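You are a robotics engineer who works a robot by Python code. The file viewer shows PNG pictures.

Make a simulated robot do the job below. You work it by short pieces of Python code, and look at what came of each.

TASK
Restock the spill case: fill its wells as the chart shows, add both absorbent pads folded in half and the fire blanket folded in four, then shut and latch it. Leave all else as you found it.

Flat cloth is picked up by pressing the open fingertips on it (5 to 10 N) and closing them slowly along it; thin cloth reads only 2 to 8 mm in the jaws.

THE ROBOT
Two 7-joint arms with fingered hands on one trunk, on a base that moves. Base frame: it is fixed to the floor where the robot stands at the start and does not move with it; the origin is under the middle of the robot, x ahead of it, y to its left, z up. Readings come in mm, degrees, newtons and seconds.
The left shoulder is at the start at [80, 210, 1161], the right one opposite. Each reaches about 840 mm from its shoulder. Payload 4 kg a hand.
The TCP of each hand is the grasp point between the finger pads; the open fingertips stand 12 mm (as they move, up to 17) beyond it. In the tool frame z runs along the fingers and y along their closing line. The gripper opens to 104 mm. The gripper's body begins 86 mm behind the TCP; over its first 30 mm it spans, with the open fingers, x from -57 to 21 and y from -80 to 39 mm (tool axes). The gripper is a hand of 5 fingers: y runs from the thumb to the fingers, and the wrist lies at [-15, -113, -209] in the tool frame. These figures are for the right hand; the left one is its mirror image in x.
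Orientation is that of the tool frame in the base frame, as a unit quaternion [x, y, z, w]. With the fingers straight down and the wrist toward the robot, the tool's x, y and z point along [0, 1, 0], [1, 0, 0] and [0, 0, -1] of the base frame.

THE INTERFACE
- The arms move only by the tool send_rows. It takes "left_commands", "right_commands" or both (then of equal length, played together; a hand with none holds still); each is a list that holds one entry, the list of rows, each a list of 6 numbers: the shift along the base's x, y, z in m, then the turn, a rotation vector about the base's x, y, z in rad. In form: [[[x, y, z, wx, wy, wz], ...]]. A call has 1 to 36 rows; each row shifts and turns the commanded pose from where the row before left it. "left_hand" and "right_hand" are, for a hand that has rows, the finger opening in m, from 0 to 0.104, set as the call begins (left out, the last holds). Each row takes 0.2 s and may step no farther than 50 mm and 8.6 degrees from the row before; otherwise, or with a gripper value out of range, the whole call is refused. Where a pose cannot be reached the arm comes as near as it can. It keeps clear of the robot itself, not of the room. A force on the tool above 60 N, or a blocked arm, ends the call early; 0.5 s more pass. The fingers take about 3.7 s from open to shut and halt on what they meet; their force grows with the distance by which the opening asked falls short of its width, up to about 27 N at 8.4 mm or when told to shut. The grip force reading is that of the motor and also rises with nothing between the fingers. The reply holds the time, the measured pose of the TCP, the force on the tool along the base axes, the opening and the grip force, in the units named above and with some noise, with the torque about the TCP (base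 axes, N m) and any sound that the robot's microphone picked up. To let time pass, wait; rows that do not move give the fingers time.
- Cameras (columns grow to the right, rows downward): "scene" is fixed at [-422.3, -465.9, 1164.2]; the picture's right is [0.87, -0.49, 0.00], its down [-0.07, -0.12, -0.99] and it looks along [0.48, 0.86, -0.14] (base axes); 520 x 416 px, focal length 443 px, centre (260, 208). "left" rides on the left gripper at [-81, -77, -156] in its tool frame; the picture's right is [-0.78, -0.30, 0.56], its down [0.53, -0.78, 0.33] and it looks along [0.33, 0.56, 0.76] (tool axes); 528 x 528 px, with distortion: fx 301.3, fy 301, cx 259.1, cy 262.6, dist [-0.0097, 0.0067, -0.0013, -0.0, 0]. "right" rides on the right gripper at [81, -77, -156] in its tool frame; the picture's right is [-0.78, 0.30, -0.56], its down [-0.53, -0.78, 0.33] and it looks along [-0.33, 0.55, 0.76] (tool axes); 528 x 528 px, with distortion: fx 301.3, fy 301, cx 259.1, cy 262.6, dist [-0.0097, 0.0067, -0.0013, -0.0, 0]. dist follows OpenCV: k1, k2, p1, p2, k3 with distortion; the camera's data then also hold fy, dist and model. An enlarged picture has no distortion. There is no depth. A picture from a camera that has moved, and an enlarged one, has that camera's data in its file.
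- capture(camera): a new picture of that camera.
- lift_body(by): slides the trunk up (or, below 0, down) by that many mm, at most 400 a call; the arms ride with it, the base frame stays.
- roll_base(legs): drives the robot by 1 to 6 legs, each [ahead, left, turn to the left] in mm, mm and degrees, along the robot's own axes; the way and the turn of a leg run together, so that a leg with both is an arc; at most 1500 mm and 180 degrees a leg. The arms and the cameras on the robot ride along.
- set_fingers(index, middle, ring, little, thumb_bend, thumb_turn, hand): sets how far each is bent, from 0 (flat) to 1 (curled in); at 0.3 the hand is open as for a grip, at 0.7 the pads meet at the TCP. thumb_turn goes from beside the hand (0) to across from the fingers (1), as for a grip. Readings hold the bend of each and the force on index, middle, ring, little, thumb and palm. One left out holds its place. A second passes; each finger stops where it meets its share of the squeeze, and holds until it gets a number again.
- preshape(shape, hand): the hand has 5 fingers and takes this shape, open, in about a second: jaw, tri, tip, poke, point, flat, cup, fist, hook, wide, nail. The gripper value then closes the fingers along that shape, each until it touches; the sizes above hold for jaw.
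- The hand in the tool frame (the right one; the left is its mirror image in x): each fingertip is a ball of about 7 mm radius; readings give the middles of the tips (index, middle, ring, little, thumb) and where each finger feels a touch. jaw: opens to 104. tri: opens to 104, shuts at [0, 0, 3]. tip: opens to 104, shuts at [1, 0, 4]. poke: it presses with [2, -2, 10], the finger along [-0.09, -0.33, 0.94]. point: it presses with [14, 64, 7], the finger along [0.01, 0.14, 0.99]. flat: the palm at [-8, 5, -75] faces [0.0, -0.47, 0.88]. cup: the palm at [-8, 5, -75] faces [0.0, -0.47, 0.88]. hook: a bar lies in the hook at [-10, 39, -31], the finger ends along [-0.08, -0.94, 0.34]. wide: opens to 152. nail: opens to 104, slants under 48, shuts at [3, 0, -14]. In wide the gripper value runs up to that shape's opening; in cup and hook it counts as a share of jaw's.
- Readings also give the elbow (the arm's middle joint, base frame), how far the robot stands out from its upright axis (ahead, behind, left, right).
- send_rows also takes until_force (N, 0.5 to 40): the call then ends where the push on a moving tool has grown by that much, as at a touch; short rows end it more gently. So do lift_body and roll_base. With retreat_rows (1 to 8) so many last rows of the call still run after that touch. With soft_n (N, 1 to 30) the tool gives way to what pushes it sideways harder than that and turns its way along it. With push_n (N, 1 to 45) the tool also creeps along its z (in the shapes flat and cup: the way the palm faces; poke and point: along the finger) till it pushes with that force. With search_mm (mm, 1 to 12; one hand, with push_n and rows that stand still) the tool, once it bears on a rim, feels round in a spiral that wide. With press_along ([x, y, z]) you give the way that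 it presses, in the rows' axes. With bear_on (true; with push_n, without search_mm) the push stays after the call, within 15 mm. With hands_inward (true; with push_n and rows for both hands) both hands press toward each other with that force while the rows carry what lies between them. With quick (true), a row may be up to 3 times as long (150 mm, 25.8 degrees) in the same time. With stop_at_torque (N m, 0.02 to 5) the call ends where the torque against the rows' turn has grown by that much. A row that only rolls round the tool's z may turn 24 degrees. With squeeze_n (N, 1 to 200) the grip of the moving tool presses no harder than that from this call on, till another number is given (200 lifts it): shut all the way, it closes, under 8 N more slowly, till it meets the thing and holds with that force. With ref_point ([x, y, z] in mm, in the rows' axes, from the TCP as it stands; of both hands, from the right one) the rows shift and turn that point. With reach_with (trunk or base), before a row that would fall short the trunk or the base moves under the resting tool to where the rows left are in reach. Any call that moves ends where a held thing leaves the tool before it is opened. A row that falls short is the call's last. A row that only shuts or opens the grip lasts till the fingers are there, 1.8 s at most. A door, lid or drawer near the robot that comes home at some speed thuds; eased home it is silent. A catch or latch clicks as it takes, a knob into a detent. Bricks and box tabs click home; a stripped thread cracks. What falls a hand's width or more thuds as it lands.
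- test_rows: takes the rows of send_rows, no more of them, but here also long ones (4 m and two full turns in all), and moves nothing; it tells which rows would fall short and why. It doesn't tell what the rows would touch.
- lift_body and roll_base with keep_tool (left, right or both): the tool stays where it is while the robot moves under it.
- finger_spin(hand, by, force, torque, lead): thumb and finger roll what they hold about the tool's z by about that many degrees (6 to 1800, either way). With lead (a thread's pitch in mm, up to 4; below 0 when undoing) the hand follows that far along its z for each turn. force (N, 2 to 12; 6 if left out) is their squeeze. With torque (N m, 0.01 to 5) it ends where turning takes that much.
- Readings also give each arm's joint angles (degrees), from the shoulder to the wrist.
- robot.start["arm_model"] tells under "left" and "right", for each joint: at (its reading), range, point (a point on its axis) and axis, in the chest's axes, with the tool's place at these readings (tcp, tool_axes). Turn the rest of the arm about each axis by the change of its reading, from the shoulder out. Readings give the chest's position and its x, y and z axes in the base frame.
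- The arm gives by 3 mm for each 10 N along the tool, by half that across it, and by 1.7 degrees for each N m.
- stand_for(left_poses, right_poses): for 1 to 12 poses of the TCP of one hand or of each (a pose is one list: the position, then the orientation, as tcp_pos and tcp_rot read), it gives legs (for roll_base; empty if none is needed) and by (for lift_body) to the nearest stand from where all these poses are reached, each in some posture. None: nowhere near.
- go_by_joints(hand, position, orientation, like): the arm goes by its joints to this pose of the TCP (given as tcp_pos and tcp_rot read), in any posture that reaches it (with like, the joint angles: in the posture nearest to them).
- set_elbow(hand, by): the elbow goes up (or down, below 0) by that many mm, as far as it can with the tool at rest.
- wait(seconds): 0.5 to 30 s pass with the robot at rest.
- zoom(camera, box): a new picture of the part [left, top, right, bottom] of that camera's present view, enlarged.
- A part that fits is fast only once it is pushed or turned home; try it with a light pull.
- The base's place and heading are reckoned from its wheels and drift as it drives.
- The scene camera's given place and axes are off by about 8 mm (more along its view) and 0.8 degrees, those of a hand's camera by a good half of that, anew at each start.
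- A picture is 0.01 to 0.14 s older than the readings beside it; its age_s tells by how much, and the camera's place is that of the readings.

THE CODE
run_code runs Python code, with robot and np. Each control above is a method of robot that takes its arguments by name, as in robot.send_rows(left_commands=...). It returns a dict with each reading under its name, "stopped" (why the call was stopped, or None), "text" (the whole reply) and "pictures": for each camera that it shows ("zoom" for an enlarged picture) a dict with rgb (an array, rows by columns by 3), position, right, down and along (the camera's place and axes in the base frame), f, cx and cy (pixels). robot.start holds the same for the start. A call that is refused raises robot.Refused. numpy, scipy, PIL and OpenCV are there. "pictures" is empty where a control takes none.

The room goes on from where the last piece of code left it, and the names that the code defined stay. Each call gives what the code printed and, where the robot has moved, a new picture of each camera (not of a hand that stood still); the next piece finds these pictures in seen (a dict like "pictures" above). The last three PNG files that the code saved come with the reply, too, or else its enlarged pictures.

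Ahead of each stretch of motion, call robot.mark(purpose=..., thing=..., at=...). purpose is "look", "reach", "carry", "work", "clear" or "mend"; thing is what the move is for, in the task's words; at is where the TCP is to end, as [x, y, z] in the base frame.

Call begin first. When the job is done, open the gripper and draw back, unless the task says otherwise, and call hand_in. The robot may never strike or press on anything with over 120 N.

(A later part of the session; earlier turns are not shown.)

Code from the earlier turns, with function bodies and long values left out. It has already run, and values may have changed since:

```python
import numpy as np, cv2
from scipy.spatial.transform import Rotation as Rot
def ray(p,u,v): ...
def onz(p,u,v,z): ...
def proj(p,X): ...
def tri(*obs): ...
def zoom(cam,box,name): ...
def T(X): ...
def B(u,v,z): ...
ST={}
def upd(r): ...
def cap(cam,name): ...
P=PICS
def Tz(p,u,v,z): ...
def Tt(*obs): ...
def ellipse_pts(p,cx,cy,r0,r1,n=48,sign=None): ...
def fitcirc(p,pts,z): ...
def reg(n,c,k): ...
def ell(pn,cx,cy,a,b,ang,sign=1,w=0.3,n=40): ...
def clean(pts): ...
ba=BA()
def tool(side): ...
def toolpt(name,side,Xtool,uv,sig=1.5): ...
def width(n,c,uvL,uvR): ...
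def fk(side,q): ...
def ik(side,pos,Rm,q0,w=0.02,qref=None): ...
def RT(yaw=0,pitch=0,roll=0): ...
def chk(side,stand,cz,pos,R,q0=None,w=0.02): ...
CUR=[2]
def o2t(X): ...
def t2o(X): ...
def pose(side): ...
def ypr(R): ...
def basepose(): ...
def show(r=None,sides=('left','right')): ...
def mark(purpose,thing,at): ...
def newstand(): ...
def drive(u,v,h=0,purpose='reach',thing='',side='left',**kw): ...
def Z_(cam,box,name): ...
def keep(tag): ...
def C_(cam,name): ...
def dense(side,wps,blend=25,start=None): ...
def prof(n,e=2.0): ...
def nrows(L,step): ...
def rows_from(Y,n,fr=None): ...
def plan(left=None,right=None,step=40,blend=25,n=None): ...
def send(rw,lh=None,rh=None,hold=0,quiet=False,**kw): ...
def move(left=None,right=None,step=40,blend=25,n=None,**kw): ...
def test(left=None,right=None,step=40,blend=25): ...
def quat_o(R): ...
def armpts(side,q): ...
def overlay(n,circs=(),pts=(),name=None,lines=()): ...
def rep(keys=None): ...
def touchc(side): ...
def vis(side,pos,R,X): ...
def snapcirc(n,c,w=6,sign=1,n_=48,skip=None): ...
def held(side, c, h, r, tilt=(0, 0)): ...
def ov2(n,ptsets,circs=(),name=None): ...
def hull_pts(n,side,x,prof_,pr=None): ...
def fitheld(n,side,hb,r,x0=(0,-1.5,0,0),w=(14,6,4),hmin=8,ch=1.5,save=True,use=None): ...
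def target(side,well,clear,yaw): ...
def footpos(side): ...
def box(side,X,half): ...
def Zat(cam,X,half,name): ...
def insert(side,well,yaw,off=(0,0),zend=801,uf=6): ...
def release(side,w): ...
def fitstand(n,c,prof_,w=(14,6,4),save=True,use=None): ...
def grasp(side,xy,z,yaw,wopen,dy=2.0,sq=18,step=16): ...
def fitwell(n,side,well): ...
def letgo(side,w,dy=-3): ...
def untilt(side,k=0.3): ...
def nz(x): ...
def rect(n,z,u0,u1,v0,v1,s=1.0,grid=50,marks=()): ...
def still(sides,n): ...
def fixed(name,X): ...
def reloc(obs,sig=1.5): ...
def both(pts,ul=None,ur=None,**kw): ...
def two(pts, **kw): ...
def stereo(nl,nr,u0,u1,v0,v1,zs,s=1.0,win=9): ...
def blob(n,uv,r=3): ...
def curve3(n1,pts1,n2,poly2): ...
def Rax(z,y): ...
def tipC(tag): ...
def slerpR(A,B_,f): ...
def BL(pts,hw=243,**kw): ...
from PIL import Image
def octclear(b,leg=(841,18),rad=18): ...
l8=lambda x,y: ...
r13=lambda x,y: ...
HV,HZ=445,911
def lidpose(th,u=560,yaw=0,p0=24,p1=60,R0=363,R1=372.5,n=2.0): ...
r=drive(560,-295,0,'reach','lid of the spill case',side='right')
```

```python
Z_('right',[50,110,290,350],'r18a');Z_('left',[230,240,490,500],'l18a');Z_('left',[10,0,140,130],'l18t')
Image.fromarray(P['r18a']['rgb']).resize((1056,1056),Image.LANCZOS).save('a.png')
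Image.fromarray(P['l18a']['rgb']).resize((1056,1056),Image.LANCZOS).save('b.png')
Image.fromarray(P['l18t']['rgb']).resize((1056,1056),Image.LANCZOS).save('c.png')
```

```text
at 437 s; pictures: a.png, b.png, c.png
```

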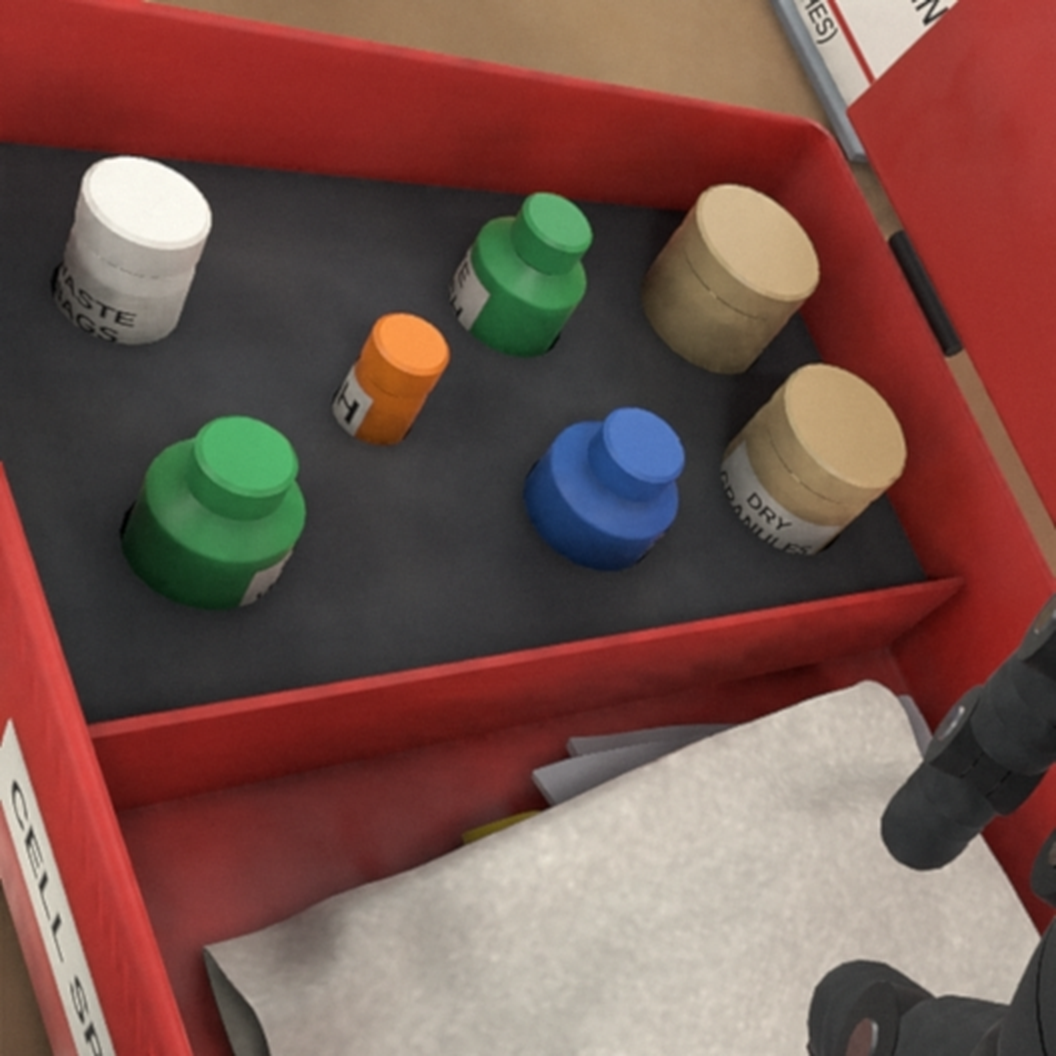

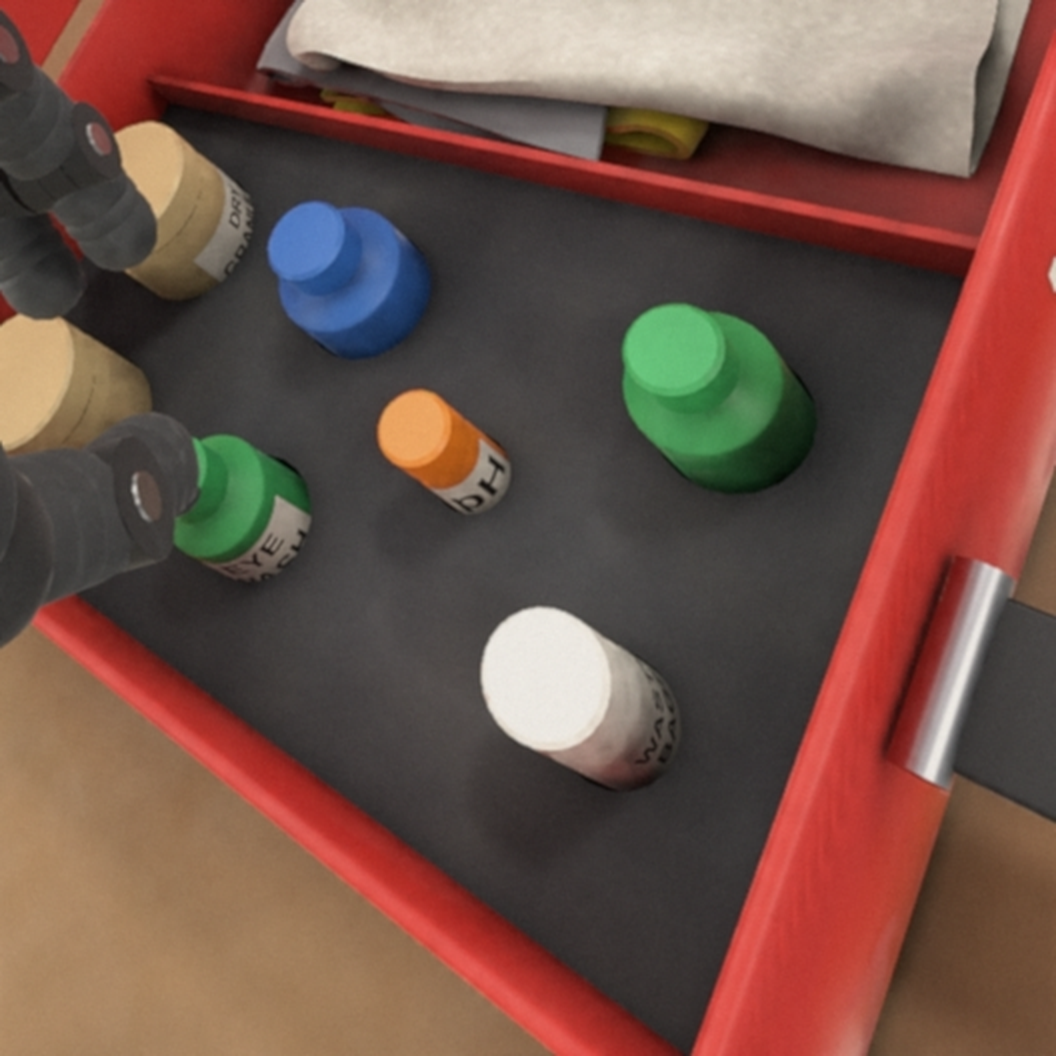

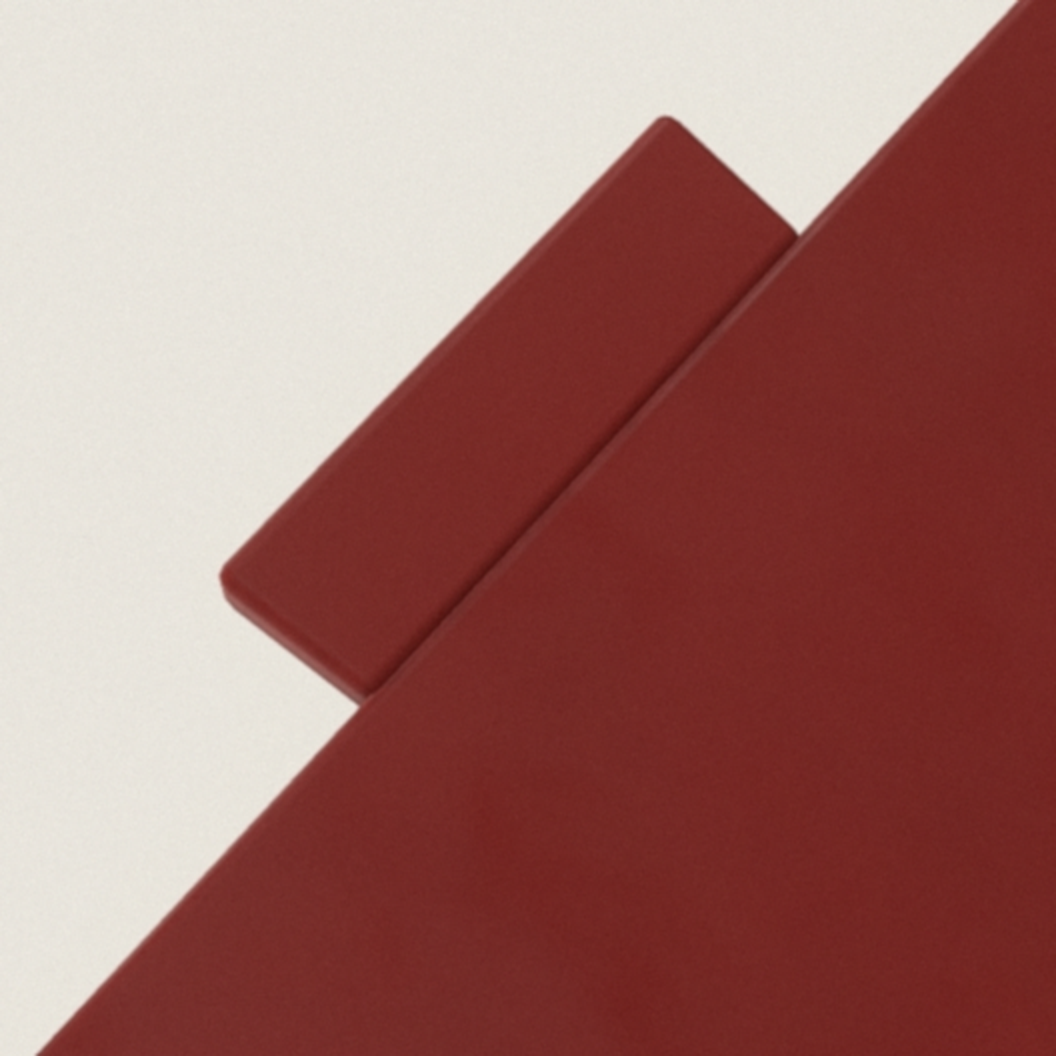

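```python
h=lambda n,l,x,y:(n,l,(x/2,y/2))
reloc([h('r18a','top_white',145,201),h('r18a','top_greenF',246,456),h('r18a','top_orange',410,345),h('r18a','top_greenM',557,223),h('r18a','top_blue',643,445),h('r18a','top_tanL',757,241),h('r18a','top_tanR',844,426),h('r18a','lidBL',849,110),
 h('l18a','top_white',545,678),h('l18a','top_greenF',673,348),h('l18a','top_orange',414,430),h('l18a','top_blue',307,241),('left_n18','lidBR',(330,106))])
print('tab TL',ba.tri(('s_tab',258/2,325/2),('l18t',224/2,578/2),r13(1433,114)),'TR',ba.tri(('scene_n1',514/2,229/2),('l18t',667/2,115/2),l8(176,148)))
def tilt(th,R_,n=2,u=575): a=np.radians(th);return np.array([u,HV-R_*np.cos(a)+n*np.sin(a),HZ+R_*np.sin(a)+n*np.cos(a)])
R=[((590,380,1290),RT(10,24)),((575,500,1312),RT(0,29))]
L=[((320,20,1030),RT(-20,35)),((345,-20,925),RT(-5,55))]
test(left=L,right=R,step=40,blend=60)
```

```text
stand [  -3.3 -332.    13.3] res px [[-0.7, 2.2], [-0.0, 1.7], [2.2, -2.0], [0.9, 1.3], [3.2, -1.0], [3.2, -0.6], [4.7, 0.0], [1.4, 0.9], [4.2, 4.5], [3.4, 2.7], [-0.7, 0.1], [-2.3, -0.2], [-0.3, 0.4]]
t 437.3 base [ 559.9 -290.2   -0.2] chest z 1310.4
left [ 331.   147.9 1079.6] ypr [-41.7  14.7  -0.1] F [-0.4  0.9  1.2] w 25.1 gf 0.0 ff [0.1, 0.0, 0.0, 0.1, 0.0, 0.0]
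    q [88.4, 58.0, -83.0, 115.2, 81.6, -60.3, -23.0] elbow [  96.7 -222.1 1149. ]
right [ 606.7  135.9 1085.6] ypr [43.   7.8  0.1] F [-0.9 -0.7 -0.5] w 19.0 gf 0.1 ff [0.0, 0.0, 0.0, 0.1, 0.0, 0.1]
    q [47.4, 63.4, -82.6, 120.2, 51.4, -67.8, 24.9] elbow [ 981.3  -49.4 1174. ]
tab TL (array([ 485.5,  523. , 1288. ]), [0.8, 1.3, 0.6]) TR (array([ 603.7,  525.9, 1287.4]), [1.7, 1.3, 0.4])
13 rows: every row is in reach
left fingertips at the last pose, as now bent (base frame): [[274.0, 399.0, 939.0], [256.0, 397.0, 938.0], [249.0, 331.0, 951.0], [239.0, 324.0, 954.0], [268.0, 375.0, 907.0]]
right fingertips at the last pose, as now bent (base frame): [[367.0, 958.0, 1316.0], [385.0, 920.0, 1351.0], [403.0, 916.0, 1357.0], [414.0, 915.0, 1362.0], [374.0, 930.0, 1301.0]]
at 437 s; pictures: scene
```

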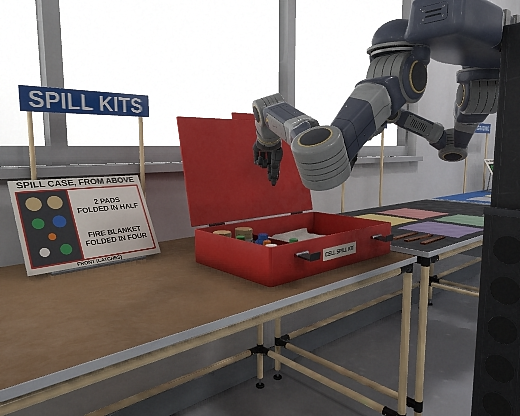

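```python
R=[((590,390,1296),RT(10,24)),((575,524,1310),RT(0,29))]
rw=plan(L,R,step=38,blend=60)
t=robot.test_rows(**{s+'_commands':[x[:36]] for s,x in rw.items()});print(len(rw['left']),t['text'][:60])
if 'every row' in t['text']:
    mark('reach','lid of the spill case',R[-1][0])
    r=send(rw,rh=38,squeeze_n=30)
    C_('right','right_n19');C_('left','left_n19');Zat('scene',[560,525,1295],30,'s19');Zat('right',[560,525,1285],110,'r19')
    overlay('r19',lines=[((485,524.5,1287.7),(603,524.5,1287.7)),((256,520,1263),(832,520,1263))])
    Image.fromarray(P['s19']['rgb']).resize((1040,832),Image.LANCZOS).save('a.png')
    Image.open('ov_r19.png').resize((1056,1056),Image.LANCZOS).save('b.png')
```

```text
14 every row is in reach
left fingertips at the last pose, as n
stopped: None
  >> ["left joints allow a turn about the tool's z of: [30.0, -70.0]", "right joints allow a turn about the tool's z of: [20.0, -40.0]"]
t 443.2 base [ 560.  -290.1   -0.2] chest z 1310.4
left [344.8 -19.6 924.9] ypr [-4.7 54.7 -0.2] F [-0.5 -0.2  2.2] w 25.1 gf 0.0 ff [0.0, 0.1, 0.0, 0.1, 0.1, 0.0]
    q [71.5, -44.7, 11.7, 98.3, 101.4, -91.2, -125.3] elbow [ 564.8 -280.6 1111. ]
right [ 574.9  524.7 1309.4] ypr [ 0.2 28.8  0.1] F [-1.  -1.5  0.6] w 38.0 gf 0.2 ff [0.0, 0.1, 0.0, 0.0, 0.0, 0.1]
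    q [-8.2, 98.0, -64.2, 23.3, 33.4, -50.4, 37.7] elbow [ 747.5   83.1 1343. ]
at 443 s; pictures: scene, right, left, ov_r19.png, a.png, b.png
```

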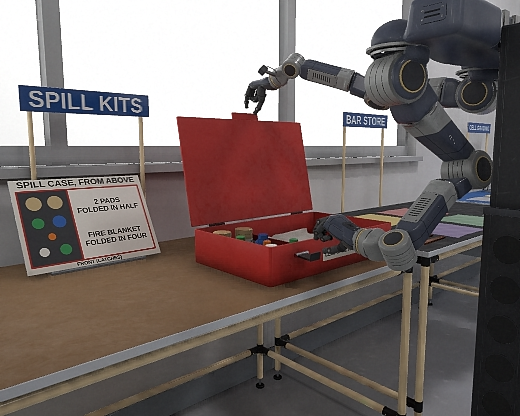

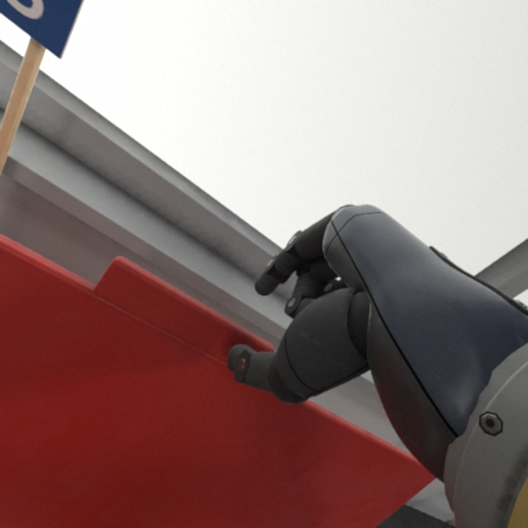

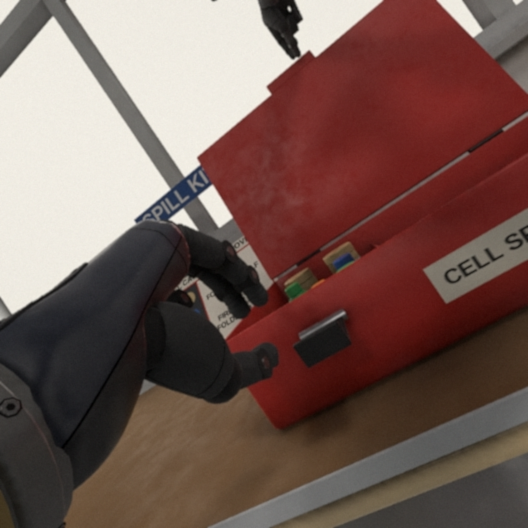

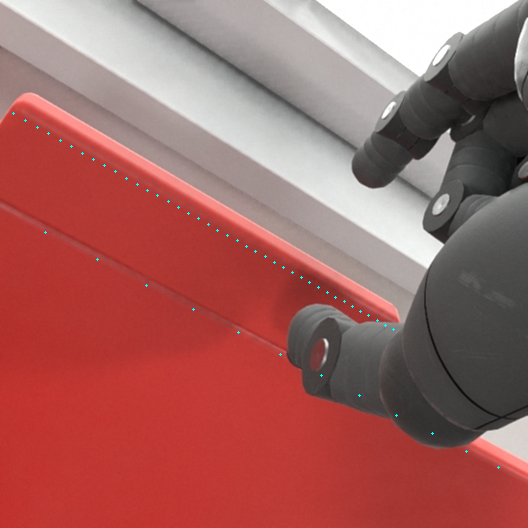

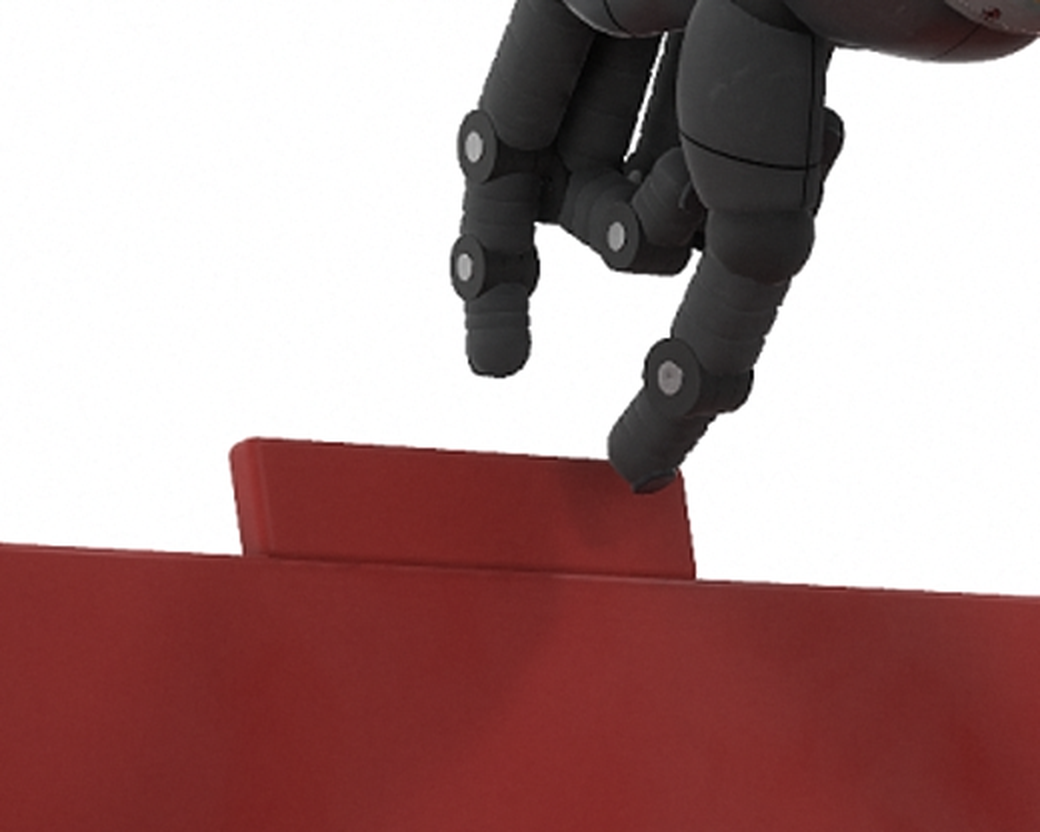

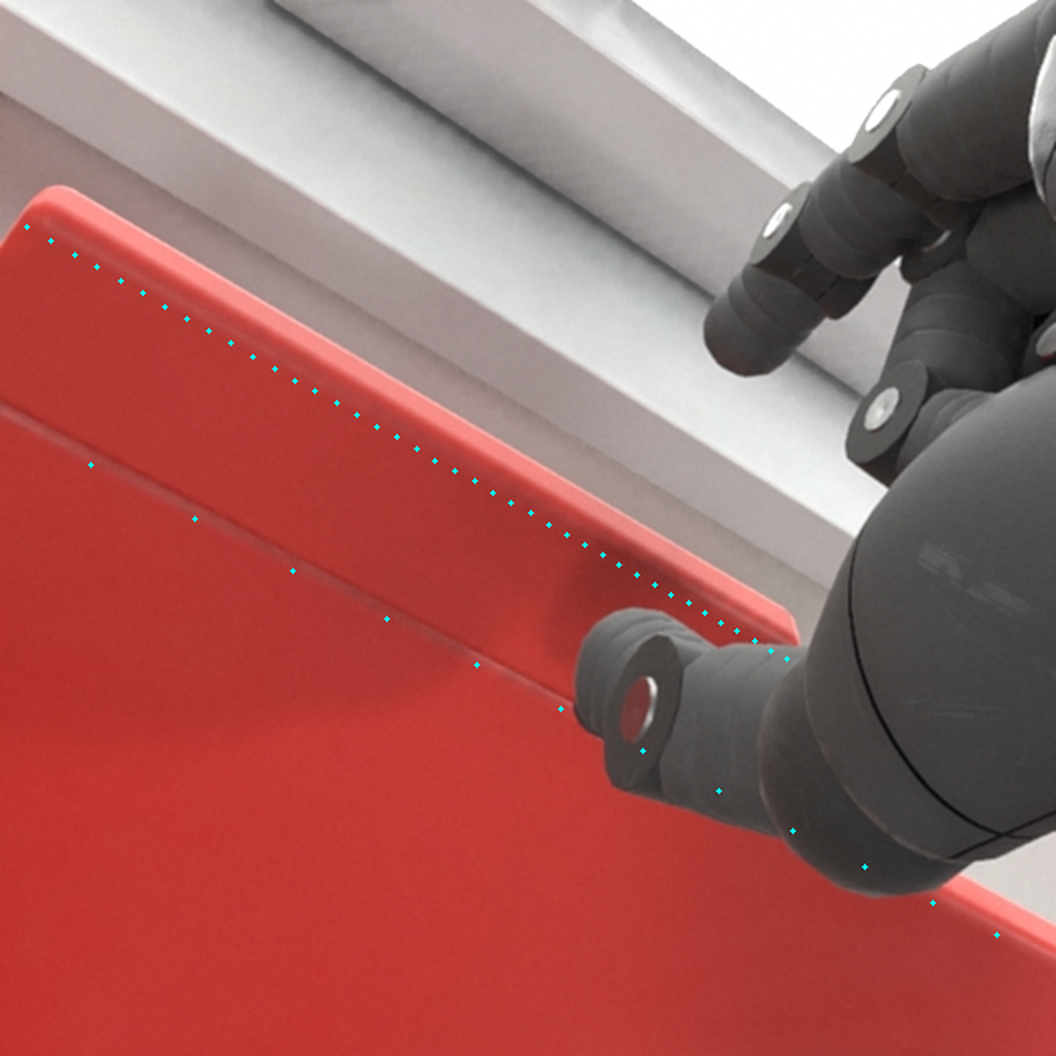

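```python
def lp(th): return lidpose(th,u=575,p0=29,p1=60,R0=363,R1=370)
def rows_to(side,poses,start=None):
    A,_=ba.Rs(CUR[0]);p,R_=start or pose(side);out=[]
    for p2,R2 in poses:
        out.append([float(x) for x in np.r_[A.T@(np.array(p2)-p)/1000,A.T@Rot.from_matrix(R2@R_.T).as_rotvec()]]);p,R_=np.array(p2),R2
    return out
print(rows_to('right',[lp(102)]),plan(None,[lp(102)],n=1))
ps=[lp(102)]+[lp(t) for t in np.linspace(98,0,30)]
t=robot.test_rows(right_commands=[rows_to('right',ps)]);print(t['text'])
```

```text
[[0.0006492755731336689, -0.002133535513924638, -0.043748244315264175, 0.0035584451831130025, -0.0005932047361692914, -0.00370847370718299]] {'right': [[0.0006492755731336689, -0.002133535513924638, -0.043748244315264175, 0.0035584451831130437, -0.000593204736169278, -0.0037084737071829874]]}
every row is in reach
right fingertips at the last pose, as now bent (base frame): [[465.0, 544.0, 933.0], [487.0, 490.0, 934.0], [505.0, 484.0, 935.0], [517.0, 481.0, 937.0], [471.0, 518.0, 888.0]]
at 443 s; pictures: scene
```

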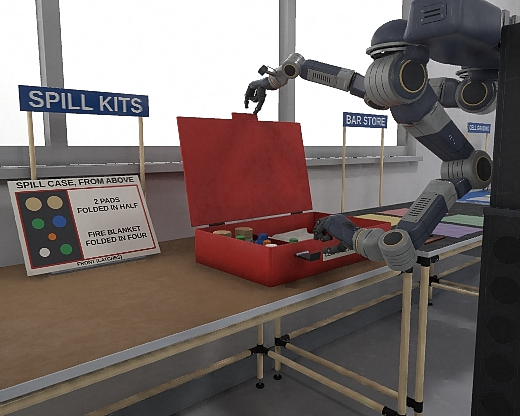

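```python
mark('reach','lid of the spill case',lp(102)[0])
r=move(right=[lp(102)],step=12,rh=32)
if not r['stopped'] and np.linalg.norm(ST['right_force'])<7:
    mark('work','lid of the spill case',lp(55)[0])
    ths=[102,102,100.5,98,95,92,89,86,82.5,79,75,71,67,63,59,56,55]
    r=send({'right':rows_to('right',[lp(t) for t in ths])},rh=22)
    C_('right','right_n20');Zat('scene',lp(55)[0],45,'s20');Zat('right',lp(55)[0],110,'r20')
    Image.fromarray(P['s20']['rgb']).resize((1040,832),Image.LANCZOS).save('a.png')
    Image.fromarray(P['r20']['rgb']).resize((1056,1056),Image.LANCZOS).save('b.png')
    print(ST['right_fingertips'],[ (k,v) for k,v in ST.items() if 'touch' in k])
```

```text
stopped: None
  >> ['right_touch: [-, [-12.1, 14.5, -22.7], -, -, -]', "right joints allow a turn about the tool's z of: [30.0, -40.0]"]
t 444.8 base [ 560.  -290.1   -0.2] chest z 1310.5
right [ 574.6  521.7 1266.8] ypr [-0.1 29.3 -0.3] F [-1.3 -0.8  1. ] w 31.5 gf 0.1 ff [0.0, 1.7, 0.1, 0.0, 0.0, 0.0]
    q [-5.5, 92.5, -65.9, 30.1, 28.6, -50.0, 44.2] elbow [ 762.5   85.7 1316. ]
stopped: stopped in row 10 (right hand): the held thing left the tool; the commanded pose is now the measured one
  >> ['right_touch: [-, [-10.6, 11.0, -25.1], -, -, -]', "right joints allow a turn about the tool's z of: [100.0, -130.0]", 'stopped in row 10 (right hand): the held thing left the tool; the commanded pose is now the measured one']
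t 446.9 base [ 560.  -290.1   -0.2] chest z 1310.5
right [ 575.8  398.1 1271.8] ypr [-0.1 35.2  0. ] F [-1.6 -1.6 -0.2] w 22.4 gf 0.0 ff [0.0, 1.6, 0.0, 0.1, 0.1, 0.1]
    q [12.2, 86.5, -71.3, 77.8, 18.6, -71.7, 64.0] elbow [ 854.1   73.2 1286. ]
[[0.6, 19.3, 4.0], [-7.9, -4.1, -50.8], [-25.2, -6.7, -59.1], [-36.2, -8.0, -64.2], [0.1, -18.3, 2.6]] [('left_touch', [None, [9.1, 56.2, -30.9], None, None, None]), ('right_touch', [None, [-10.6, 11.0, -25.1], None, None, None])]
at 447 s; pictures: scene, right, r20.png, a.png, b.png
```

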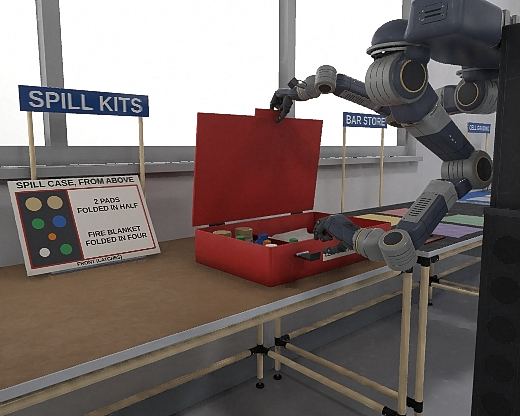

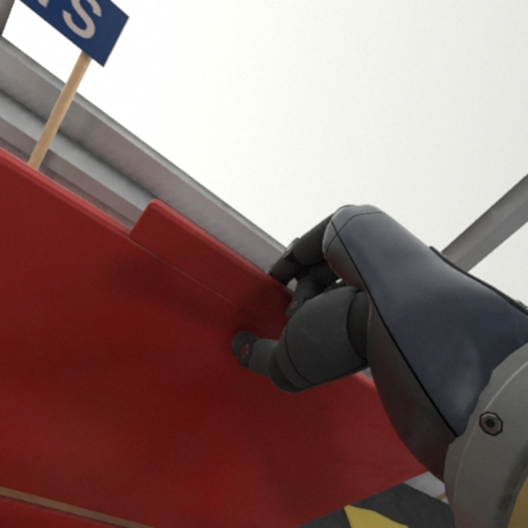

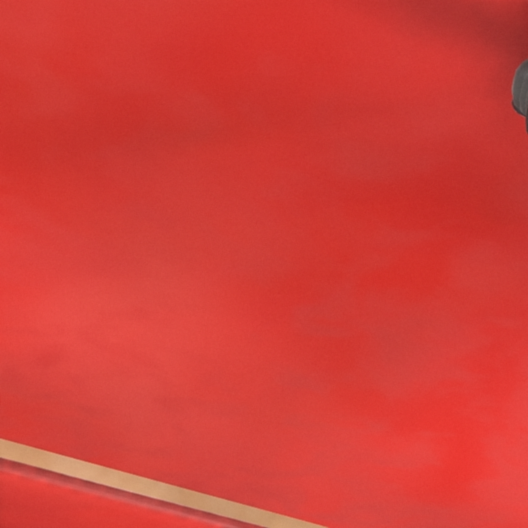

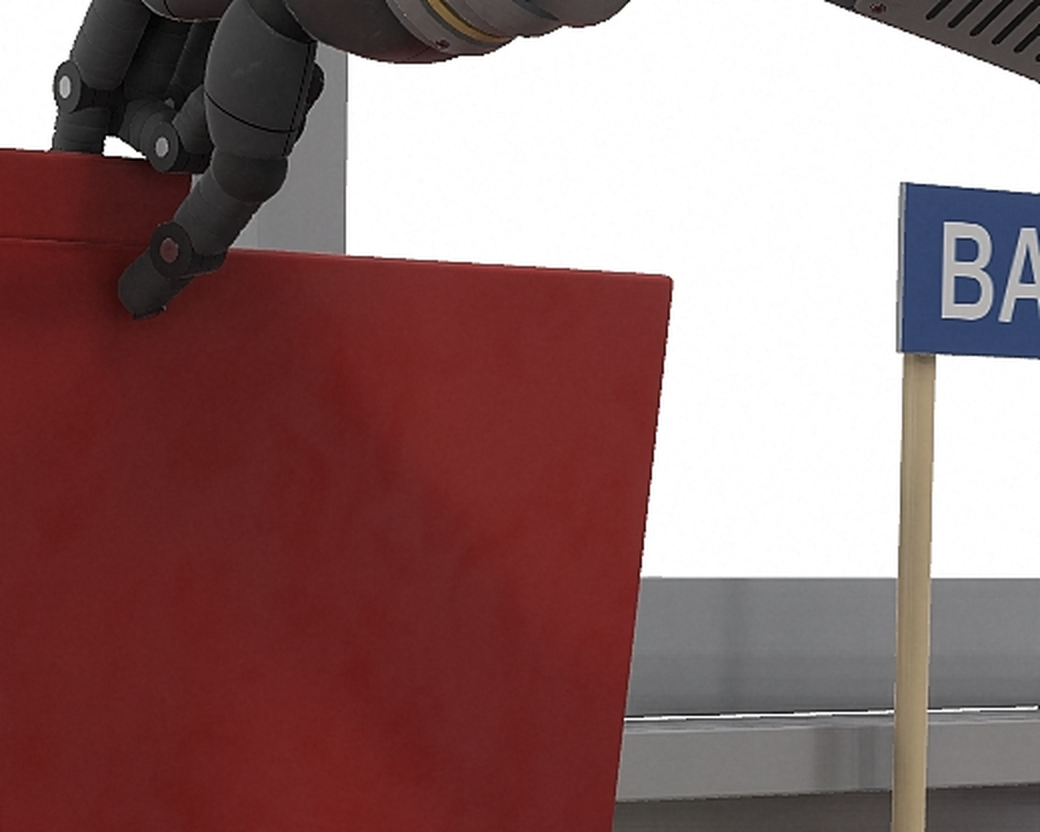

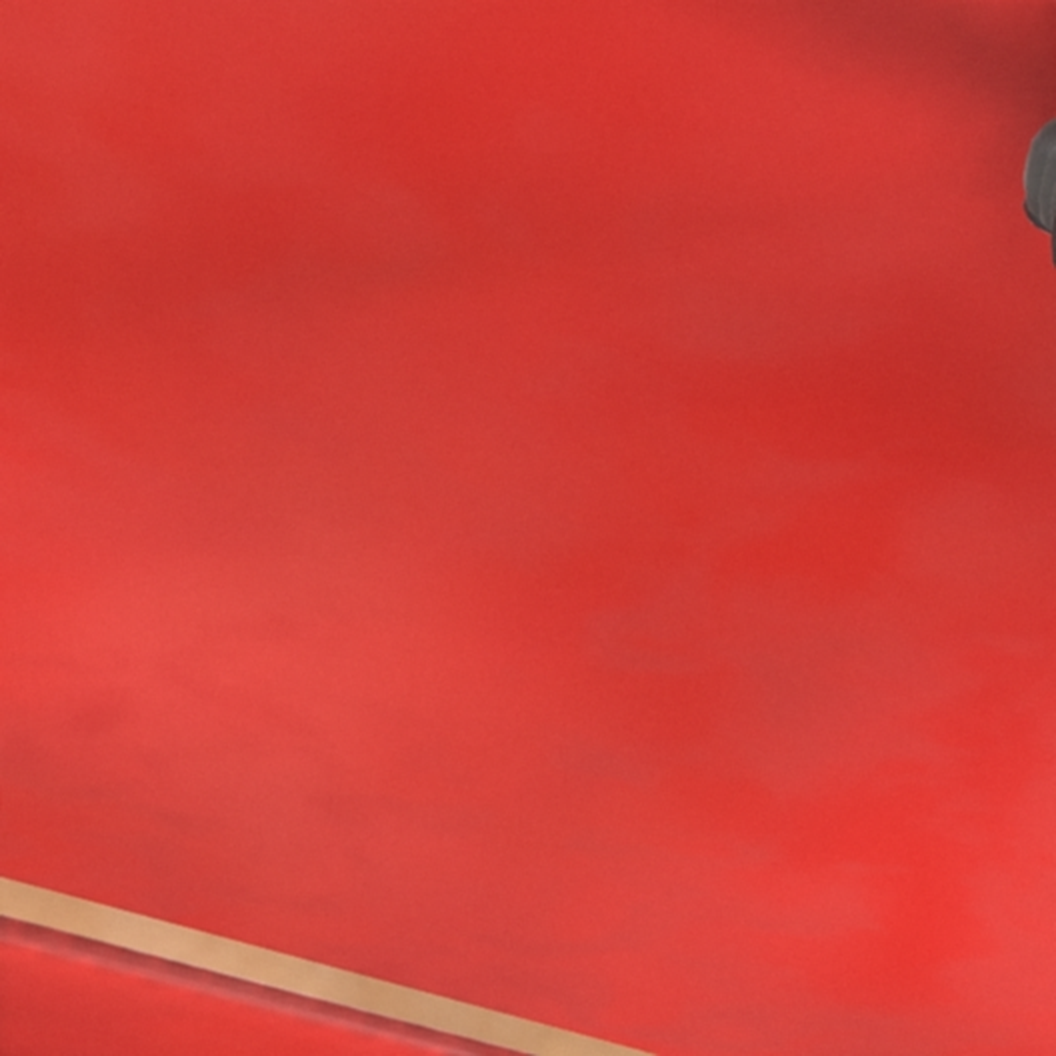

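```python
def lidangle():
    p=pose('right')[0];return np.degrees(np.arctan2(p[2]-HZ,HV-p[1]))-0.3
th=lidangle();print(th)
ths=np.r_[th-2,np.linspace(th-5.5,33,12),31,30]
mark('work','lid of the spill case',lp(30)[0])
r=send({'right':rows_to('right',[lp(t) for t in ths])})
th=lidangle();print(th)
C_('right','right_n21');Zat('scene',pose('right')[0],35,'s21');Zat('right',pose('right')[0],90,'r21')
Image.fromarray(P['s21']['rgb']).resize((1040,832),Image.LANCZOS).save('a.png')
Image.fromarray(P['r21']['rgb']).resize((1056,1056),Image.LANCZOS).save('b.png')
print(ST['right_fingertips'])
```

```text
82.29767413723962
stopped: None
  >> ['right_touch: [-, -, -, -, [0.2, -13.1, 2.1]]', "right joints allow a turn about the tool's z of: [110.0, -80.0]"]
t 450.4 base [ 560.  -290.1   -0.2] chest z 1310.8
right [ 575.   128.2 1096.3] ypr [-0.1 51.   0.3] F [-0.2 -0.5 -2.2] w 20.9 gf 0.1 ff [0.0, 0.0, 0.1, 0.0, 3.0, 0.0]
    q [21.5, 48.3, -117.1, 119.0, -46.7, -106.8, 89.3] elbow [ 872.9   -8.3 1118. ]
30.02774230343998
[[0.1, 17.0, 5.0], [-9.1, -4.3, -46.9], [-25.0, -6.3, -55.9], [-36.9, -9.0, -62.2], [0.0, -18.6, 3.0]]
at 450 s; pictures: scene, right, r21.png, a.png, b.png
```

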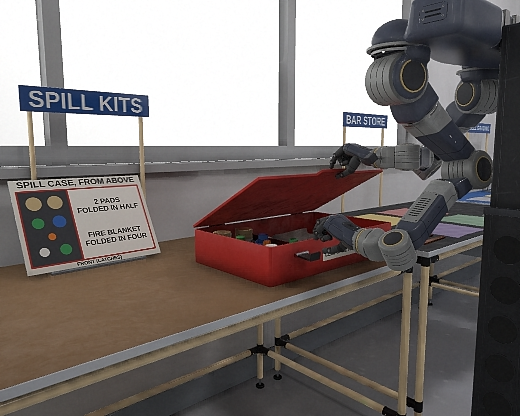

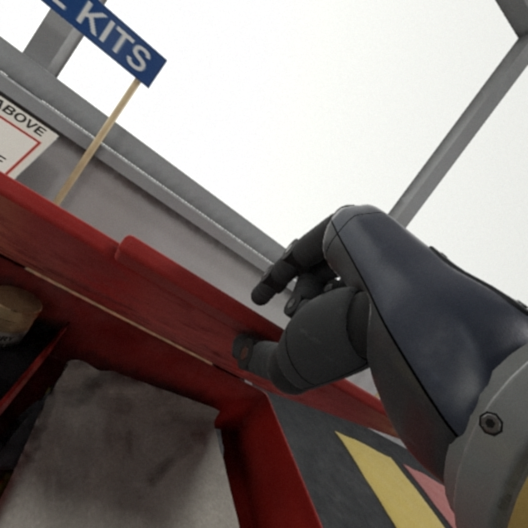

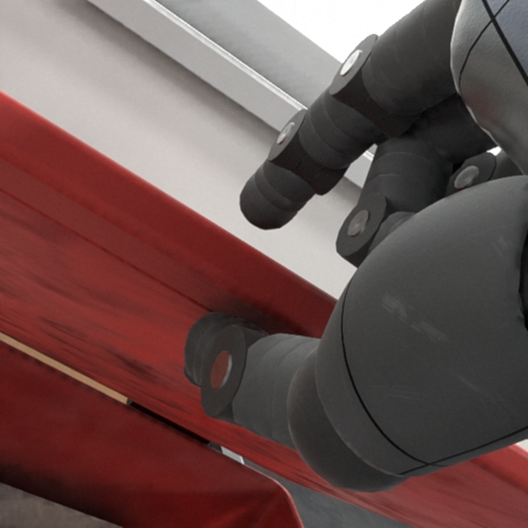

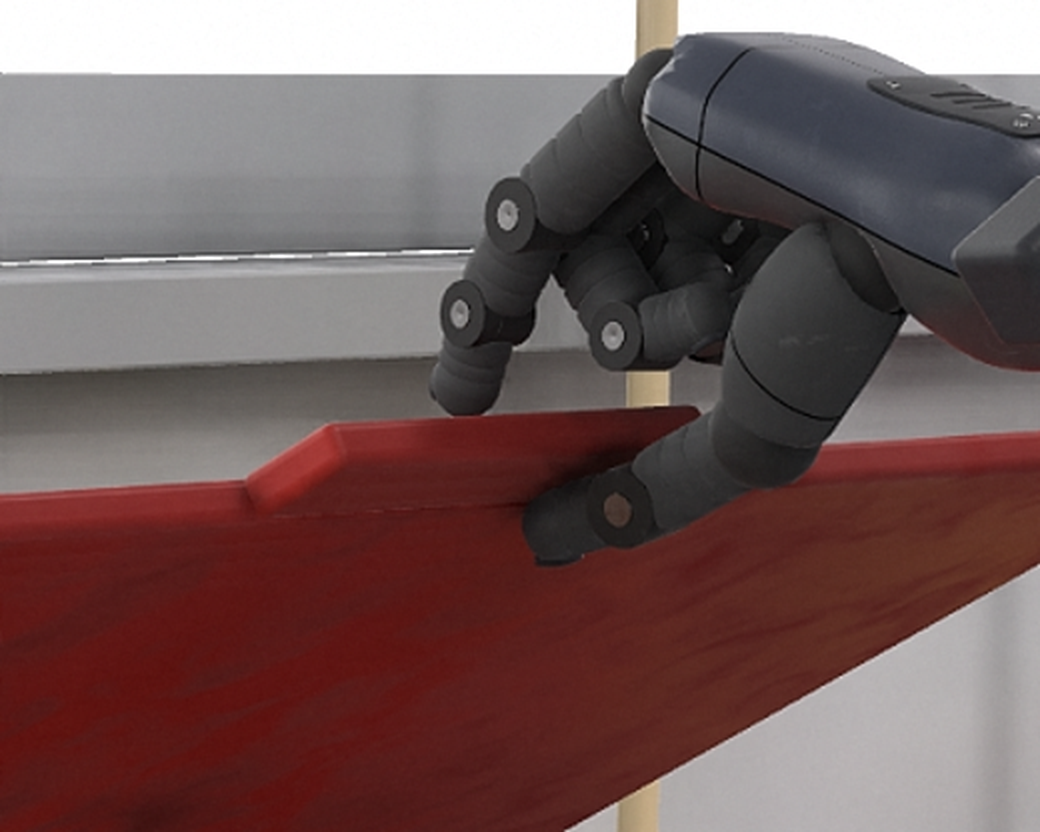

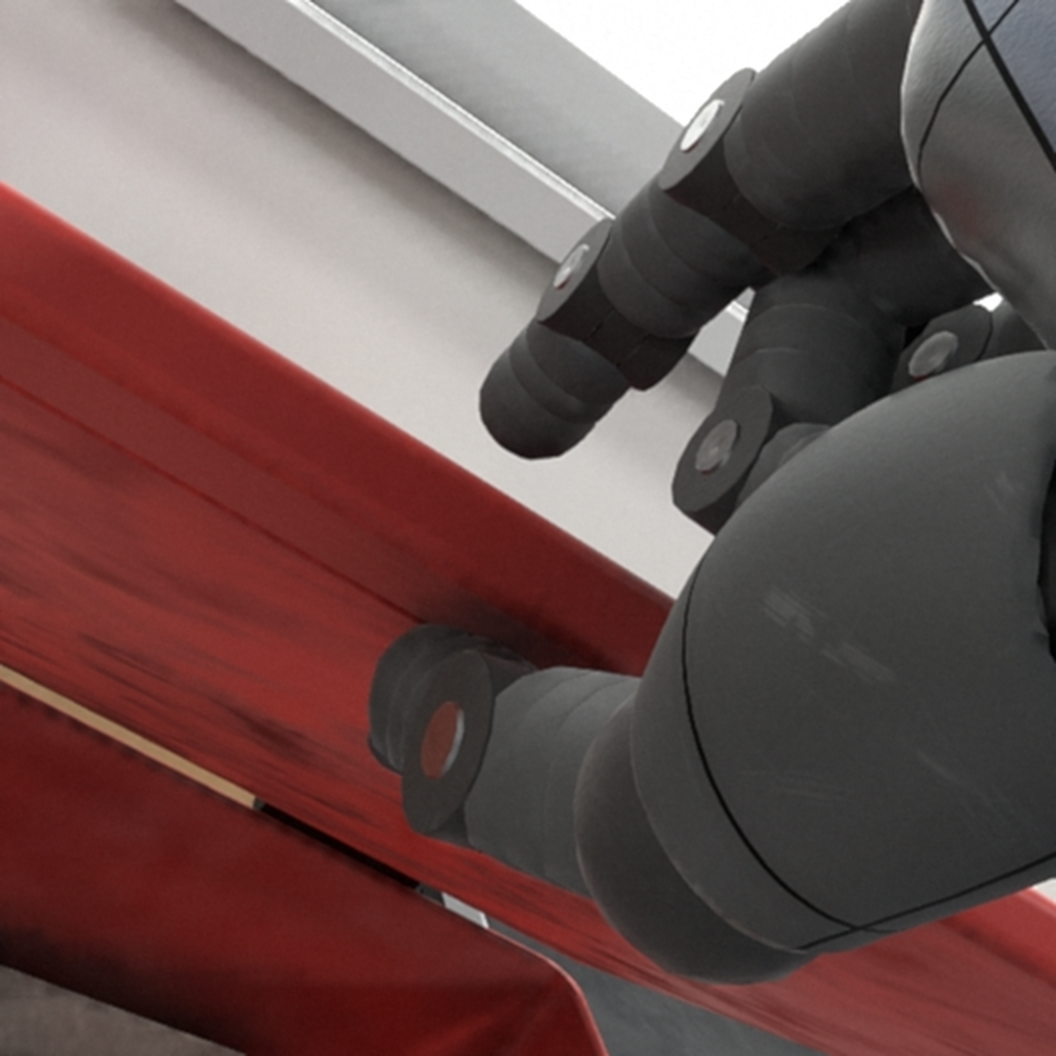

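```python
def lp(th): return lidpose(th,u=575,p0=29,p1=60,R0=363,R1=371)
ths=[28.5,26,23,20,17,14,11.5,9,7,5.3,4,3,2.2,1.5,0.9,0.4,0]
rr=rows_to('right',[lp(t) for t in ths])
t=robot.test_rows(right_commands=[rr]);print(t['text'][:400])
if 'every row' in t['text']:
    mark('work','lid of the spill case',lp(0)[0])
    r=send({'right':rr})
    print(lidangle())
    C_('right','right_n22');C_('left','left_n22');Zat('right',pose('right')[0],90,'r22');Zat('left',[364,60,895],70,'l22')
    Image.fromarray(np.hstack([P['l22']['rgb'],P['r22']['rgb']])).resize((1584,792),Image.LANCZOS).save('a.png')
    Zat('scene',[420,100,890],70,'s22');Image.fromarray(P['s22']['rgb']).resize((1040,832),Image.LANCZOS).save('b.png')
```

```text
every row is in reach
right fingertips at the last pose, as now bent (base frame): [[466.0, 541.0, 926.0], [488.0, 489.0, 933.0], [506.0, 483.0, 935.0], [519.0, 480.0, 936.0], [471.0, 522.0, 895.0]]
stopped: None
  >> ['right_touch: [[0.6, 13.0, 7.2], -, -, -, -]', "right joints allow a turn about the tool's z of: [90.0, -20.0]"]
t 454.7 base [ 560.  -290.1   -0.2] chest z 1309.9
right [575.3  74.3 913.1] ypr [ 0.7 59.8 -0.6] F [-2.  -2.8  1.9] w 23.6 gf 0.2 ff [0.5, 0.0, 0.1, 0.0, 0.0, 0.0]
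    q [30.6, 25.7, -139.9, 80.7, -71.6, -104.3, 117.2] elbow [ 855.8  -97.7 1046. ]
0.024603535320154635
at 455 s; pictures: scene, right, a.png, s22.png, b.png
```

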